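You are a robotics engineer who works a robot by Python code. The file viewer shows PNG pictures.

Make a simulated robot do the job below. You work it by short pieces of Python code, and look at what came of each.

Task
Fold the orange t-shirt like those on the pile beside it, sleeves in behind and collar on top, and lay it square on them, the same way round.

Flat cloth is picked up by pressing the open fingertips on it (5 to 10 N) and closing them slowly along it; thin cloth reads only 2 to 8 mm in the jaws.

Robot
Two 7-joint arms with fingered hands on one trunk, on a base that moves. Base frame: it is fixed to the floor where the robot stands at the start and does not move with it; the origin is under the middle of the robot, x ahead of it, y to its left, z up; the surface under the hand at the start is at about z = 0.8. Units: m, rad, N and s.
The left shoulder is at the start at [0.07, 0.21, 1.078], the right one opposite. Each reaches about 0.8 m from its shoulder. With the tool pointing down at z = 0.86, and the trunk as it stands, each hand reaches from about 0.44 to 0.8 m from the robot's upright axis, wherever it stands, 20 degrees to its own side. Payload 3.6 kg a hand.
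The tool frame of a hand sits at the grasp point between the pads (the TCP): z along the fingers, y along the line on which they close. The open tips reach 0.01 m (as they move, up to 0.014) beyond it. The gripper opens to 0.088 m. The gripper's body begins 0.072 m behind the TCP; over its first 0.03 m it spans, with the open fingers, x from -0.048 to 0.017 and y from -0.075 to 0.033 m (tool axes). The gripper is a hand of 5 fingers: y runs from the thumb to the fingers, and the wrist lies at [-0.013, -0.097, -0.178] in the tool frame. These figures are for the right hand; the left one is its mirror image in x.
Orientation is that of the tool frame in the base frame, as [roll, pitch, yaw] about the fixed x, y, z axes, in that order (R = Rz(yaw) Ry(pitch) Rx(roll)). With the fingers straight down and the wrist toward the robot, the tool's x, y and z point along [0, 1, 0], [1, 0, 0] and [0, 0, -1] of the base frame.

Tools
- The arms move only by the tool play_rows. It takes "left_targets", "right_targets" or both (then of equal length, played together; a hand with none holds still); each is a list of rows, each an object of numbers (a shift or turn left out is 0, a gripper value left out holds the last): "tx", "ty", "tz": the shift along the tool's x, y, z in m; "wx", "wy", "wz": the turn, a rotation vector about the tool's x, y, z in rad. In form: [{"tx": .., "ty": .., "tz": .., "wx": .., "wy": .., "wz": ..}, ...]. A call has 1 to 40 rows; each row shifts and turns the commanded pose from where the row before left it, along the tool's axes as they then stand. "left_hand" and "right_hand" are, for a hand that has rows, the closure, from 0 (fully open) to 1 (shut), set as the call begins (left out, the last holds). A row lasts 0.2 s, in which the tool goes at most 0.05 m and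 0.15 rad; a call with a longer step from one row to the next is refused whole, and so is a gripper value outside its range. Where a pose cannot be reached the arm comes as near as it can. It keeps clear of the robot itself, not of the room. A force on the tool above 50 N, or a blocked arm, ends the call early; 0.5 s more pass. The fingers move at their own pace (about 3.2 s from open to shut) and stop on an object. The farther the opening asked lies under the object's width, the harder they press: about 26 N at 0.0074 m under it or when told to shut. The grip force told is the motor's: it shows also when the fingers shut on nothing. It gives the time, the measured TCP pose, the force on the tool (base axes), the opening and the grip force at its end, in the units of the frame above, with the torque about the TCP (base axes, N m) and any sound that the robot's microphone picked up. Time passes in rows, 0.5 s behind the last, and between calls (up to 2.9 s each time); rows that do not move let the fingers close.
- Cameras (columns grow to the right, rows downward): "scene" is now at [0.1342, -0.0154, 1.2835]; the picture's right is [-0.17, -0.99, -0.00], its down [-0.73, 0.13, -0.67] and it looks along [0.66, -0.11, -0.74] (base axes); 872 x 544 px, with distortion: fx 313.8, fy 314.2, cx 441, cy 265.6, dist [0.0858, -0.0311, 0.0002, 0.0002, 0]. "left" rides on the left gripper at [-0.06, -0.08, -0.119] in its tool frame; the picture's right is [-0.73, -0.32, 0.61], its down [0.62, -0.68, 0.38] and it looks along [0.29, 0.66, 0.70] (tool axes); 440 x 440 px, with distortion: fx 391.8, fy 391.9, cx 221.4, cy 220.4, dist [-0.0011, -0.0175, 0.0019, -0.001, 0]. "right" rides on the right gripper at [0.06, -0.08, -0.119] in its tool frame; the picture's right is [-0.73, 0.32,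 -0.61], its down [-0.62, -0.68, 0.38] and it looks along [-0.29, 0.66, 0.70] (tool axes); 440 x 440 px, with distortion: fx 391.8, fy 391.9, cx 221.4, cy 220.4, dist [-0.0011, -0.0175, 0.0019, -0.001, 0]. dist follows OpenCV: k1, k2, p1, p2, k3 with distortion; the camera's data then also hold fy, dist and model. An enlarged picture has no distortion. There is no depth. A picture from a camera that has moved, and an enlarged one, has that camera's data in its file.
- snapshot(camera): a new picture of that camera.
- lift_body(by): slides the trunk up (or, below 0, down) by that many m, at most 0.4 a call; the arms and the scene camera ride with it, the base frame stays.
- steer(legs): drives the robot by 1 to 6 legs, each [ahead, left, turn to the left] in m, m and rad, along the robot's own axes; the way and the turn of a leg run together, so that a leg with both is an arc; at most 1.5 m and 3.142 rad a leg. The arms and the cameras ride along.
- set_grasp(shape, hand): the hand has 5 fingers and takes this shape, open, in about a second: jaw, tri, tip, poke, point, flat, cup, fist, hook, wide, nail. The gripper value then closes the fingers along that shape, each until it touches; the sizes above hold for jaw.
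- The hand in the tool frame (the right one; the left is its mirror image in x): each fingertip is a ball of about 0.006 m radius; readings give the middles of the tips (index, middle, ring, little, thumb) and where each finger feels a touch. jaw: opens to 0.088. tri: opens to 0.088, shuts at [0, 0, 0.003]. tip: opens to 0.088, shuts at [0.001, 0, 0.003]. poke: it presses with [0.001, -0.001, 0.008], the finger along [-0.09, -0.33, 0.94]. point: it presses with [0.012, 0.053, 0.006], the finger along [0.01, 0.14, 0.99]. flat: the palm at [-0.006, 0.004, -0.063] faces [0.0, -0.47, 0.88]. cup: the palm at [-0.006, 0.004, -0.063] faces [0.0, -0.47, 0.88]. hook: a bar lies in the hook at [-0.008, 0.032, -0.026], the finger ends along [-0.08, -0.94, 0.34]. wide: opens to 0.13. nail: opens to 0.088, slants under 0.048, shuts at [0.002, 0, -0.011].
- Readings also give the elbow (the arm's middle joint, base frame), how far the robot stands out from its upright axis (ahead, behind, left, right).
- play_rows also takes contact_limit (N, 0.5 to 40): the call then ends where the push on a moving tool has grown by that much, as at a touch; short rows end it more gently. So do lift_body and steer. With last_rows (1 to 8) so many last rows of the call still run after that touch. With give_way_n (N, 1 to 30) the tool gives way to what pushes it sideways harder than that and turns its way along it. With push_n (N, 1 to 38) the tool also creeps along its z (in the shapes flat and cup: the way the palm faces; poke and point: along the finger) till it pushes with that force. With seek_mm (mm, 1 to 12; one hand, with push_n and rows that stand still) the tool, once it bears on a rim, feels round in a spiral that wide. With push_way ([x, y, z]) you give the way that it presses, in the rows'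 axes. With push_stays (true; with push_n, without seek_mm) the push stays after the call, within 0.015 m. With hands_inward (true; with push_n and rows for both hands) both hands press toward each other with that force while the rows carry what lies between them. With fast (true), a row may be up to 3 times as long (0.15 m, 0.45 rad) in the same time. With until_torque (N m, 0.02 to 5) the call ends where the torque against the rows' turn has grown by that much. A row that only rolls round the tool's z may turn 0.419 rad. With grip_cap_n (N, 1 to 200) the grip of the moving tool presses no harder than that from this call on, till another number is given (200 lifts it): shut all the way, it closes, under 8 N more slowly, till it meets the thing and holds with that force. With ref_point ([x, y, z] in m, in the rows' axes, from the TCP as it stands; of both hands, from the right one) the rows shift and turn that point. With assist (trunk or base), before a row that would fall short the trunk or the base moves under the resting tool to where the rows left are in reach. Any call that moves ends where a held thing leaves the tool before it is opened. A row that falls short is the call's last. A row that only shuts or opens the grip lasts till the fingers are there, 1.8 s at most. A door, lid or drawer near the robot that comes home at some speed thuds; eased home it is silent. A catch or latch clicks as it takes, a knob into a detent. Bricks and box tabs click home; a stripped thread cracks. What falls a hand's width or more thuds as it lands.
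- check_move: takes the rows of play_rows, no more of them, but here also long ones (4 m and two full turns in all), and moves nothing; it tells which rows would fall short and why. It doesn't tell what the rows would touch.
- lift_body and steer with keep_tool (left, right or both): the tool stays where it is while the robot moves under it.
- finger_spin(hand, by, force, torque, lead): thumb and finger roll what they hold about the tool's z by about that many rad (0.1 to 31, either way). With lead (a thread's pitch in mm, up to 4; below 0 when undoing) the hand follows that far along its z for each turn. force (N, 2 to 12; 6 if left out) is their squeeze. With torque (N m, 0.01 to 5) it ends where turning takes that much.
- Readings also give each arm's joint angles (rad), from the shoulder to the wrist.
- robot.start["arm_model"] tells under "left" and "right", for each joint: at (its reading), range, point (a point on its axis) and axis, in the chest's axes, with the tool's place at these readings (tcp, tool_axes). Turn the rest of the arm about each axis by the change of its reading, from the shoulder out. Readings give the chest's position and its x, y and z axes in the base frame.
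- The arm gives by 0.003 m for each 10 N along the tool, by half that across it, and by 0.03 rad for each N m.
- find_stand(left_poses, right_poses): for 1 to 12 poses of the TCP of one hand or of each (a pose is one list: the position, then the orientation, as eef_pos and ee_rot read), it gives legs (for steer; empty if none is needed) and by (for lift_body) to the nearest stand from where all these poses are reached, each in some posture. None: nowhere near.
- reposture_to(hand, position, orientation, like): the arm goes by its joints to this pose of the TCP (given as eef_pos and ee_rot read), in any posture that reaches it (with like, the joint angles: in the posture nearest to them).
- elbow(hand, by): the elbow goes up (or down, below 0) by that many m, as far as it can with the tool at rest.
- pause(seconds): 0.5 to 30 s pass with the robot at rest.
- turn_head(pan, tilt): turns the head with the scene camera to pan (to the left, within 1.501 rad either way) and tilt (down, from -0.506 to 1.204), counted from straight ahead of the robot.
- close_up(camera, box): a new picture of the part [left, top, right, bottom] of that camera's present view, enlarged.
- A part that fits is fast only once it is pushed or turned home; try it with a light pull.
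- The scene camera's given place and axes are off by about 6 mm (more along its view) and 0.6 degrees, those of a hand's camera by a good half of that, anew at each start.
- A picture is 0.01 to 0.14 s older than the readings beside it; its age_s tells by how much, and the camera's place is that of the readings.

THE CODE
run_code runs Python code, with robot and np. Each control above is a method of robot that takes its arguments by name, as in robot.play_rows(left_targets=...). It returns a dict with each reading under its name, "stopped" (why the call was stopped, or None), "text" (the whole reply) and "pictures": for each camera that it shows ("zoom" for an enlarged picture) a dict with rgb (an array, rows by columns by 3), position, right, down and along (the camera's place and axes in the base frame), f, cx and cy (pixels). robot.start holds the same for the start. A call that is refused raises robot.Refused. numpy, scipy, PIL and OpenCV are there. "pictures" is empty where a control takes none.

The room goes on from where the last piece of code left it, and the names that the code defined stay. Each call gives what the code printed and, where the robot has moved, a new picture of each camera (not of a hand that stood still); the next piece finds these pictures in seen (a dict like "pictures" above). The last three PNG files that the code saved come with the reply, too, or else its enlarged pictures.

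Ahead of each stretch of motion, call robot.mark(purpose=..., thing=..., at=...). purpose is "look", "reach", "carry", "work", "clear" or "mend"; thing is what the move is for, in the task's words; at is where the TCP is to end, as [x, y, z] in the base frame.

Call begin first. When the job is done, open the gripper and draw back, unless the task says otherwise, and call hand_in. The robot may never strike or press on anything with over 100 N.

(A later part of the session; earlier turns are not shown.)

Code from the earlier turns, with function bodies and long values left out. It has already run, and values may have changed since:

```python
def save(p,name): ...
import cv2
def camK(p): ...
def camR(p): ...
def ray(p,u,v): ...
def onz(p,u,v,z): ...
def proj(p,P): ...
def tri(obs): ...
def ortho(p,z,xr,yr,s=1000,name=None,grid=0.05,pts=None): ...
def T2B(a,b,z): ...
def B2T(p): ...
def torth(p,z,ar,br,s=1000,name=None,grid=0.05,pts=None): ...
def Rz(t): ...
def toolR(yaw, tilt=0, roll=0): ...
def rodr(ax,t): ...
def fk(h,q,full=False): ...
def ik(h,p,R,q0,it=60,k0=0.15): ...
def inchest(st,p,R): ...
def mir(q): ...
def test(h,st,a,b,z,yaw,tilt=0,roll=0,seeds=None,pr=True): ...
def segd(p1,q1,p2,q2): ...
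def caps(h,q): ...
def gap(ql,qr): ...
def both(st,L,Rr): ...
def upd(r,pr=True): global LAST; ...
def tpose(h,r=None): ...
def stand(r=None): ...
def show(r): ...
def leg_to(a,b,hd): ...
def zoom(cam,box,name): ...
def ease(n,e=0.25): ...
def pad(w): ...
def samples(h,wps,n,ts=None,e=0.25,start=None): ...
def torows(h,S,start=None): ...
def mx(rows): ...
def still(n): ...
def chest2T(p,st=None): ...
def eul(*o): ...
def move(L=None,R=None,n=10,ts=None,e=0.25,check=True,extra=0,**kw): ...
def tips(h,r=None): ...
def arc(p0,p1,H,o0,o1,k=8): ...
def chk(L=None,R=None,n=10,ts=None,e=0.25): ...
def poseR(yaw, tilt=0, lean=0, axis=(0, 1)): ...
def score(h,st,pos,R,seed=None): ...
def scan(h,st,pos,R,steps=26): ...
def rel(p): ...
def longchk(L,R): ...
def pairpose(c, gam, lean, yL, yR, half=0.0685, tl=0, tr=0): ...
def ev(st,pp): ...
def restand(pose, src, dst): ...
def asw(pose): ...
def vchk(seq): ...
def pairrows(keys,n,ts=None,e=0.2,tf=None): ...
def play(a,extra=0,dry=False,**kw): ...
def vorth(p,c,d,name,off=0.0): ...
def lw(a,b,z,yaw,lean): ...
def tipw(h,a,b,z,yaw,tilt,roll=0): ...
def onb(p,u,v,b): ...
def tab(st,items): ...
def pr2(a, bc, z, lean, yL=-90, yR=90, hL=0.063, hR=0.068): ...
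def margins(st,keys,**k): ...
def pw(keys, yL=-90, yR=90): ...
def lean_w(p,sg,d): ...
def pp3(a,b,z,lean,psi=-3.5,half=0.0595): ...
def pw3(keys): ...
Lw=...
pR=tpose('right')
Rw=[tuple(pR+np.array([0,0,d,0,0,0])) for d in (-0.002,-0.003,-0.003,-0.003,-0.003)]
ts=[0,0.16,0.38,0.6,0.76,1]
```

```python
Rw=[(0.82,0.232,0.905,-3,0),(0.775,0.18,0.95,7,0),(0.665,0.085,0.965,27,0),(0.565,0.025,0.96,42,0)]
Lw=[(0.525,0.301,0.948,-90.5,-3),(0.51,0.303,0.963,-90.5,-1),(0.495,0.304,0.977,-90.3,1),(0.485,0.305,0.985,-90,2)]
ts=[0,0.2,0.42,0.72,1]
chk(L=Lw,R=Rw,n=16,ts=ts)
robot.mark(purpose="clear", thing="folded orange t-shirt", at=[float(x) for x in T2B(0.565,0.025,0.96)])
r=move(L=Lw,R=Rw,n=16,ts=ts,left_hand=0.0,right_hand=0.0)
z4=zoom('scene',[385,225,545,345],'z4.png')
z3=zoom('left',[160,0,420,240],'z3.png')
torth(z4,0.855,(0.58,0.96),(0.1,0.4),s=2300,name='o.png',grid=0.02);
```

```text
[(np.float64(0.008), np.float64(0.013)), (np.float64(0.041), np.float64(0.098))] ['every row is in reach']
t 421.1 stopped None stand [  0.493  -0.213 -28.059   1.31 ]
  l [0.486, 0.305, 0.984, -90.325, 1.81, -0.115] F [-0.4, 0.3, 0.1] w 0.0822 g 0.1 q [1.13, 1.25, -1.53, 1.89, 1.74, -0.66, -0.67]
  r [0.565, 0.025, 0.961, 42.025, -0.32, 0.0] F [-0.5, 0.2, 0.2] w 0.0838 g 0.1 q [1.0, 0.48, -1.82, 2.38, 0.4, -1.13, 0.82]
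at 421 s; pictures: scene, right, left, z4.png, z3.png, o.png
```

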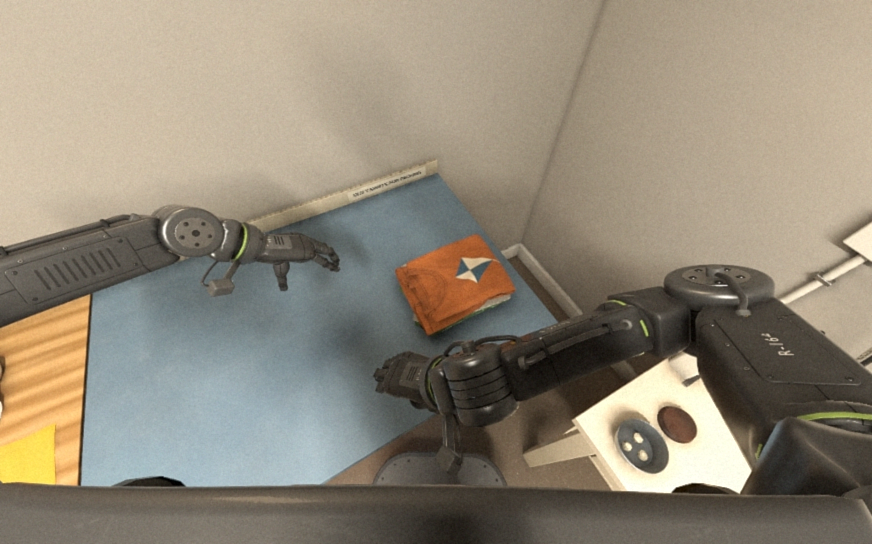

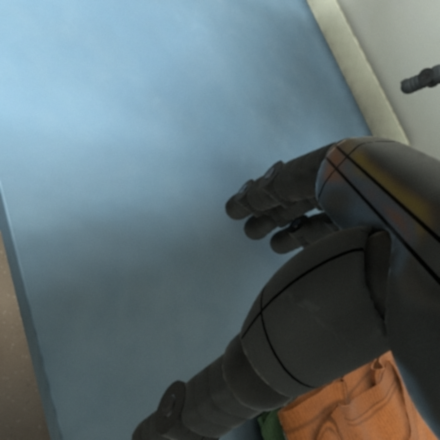

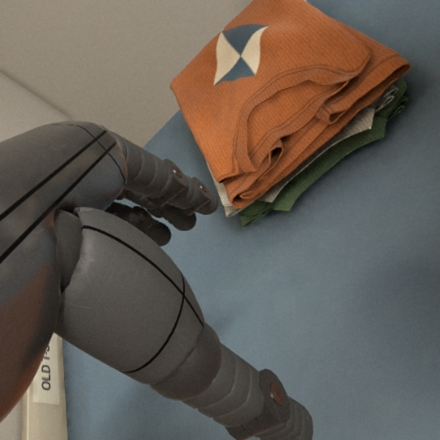

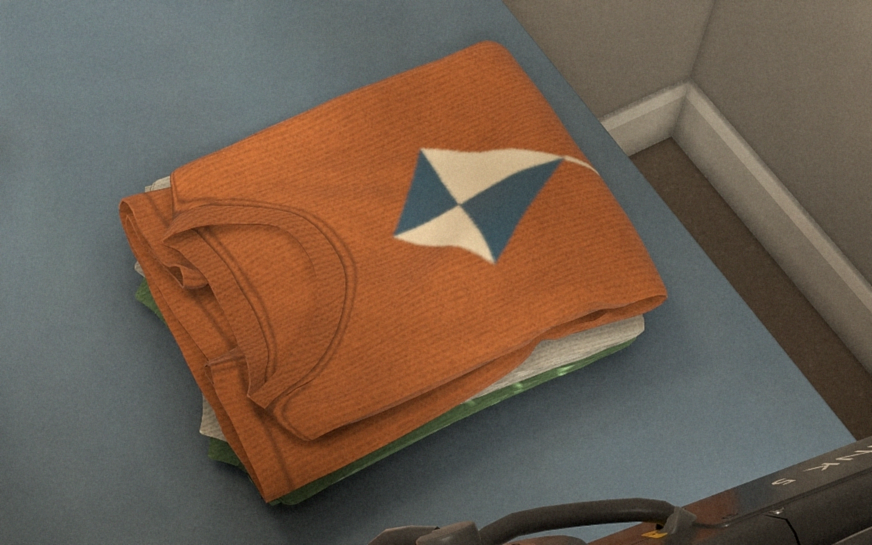

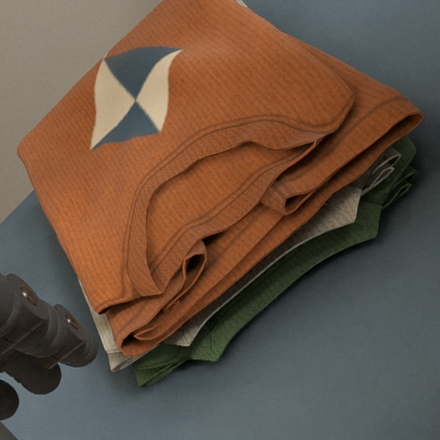

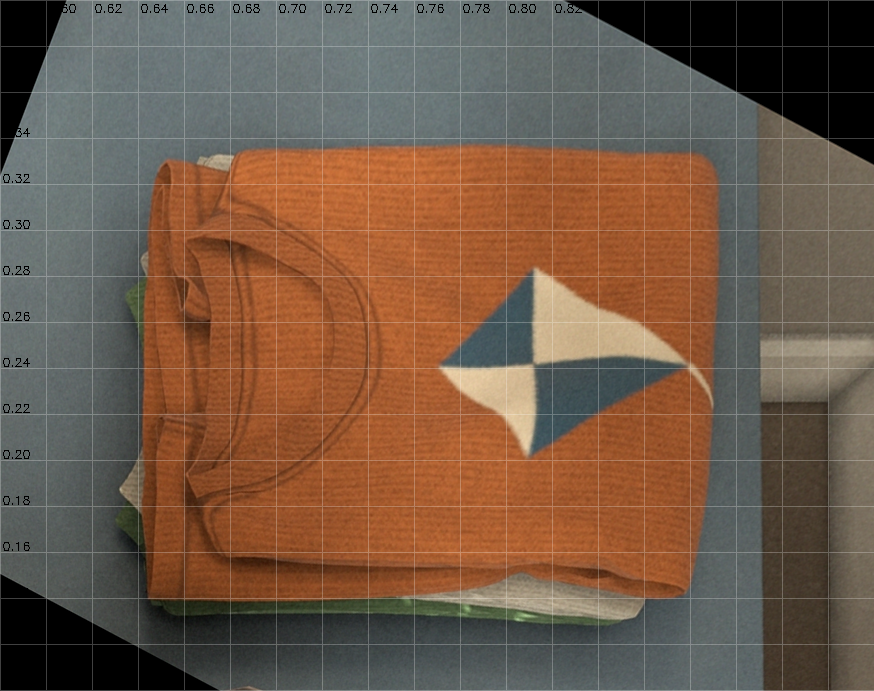

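```python
z9=zoom('scene',[385,225,545,345],'z9.png')
a=cv2.cvtColor(np.asarray(z4['rgb']).astype(np.uint8),cv2.COLOR_RGB2GRAY)[30:510,100:690].astype(np.float32)
b=cv2.cvtColor(np.asarray(z9['rgb']).astype(np.uint8),cv2.COLOR_RGB2GRAY)[30:510,100:690].astype(np.float32)
print(cv2.phaseCorrelate(cv2.GaussianBlur(a,(0,0),2),cv2.GaussianBlur(b,(0,0),2)),np.abs(cv2.GaussianBlur(a,(0,0),2)-cv2.GaussianBlur(b,(0,0),2)).max())
for nm,p,q in [('kite centre',(139,101),(459,204)),('kite near',(181,49),(494,263)),('kite tail',(105,57),(564,157))]:
    X,e=tri([(z3,*p),(z4,*q)]);print(nm,np.round(B2T(X),3))
```

```text
((-0.020181556392287803, 0.0028311605197188783), 0.8100640749401516) 4.55114
kite centre [0.807 0.237 0.869]
kite near [0.803 0.196 0.875]
kite tail [0.87  0.233 0.876]
at 421 s; pictures: z9.png
```

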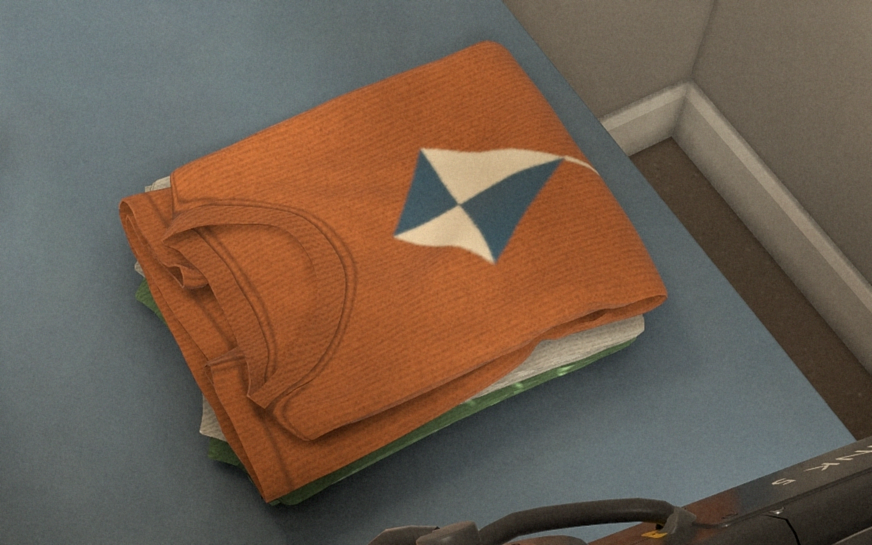

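Request:
hand_in()

```text
Handed in.
```

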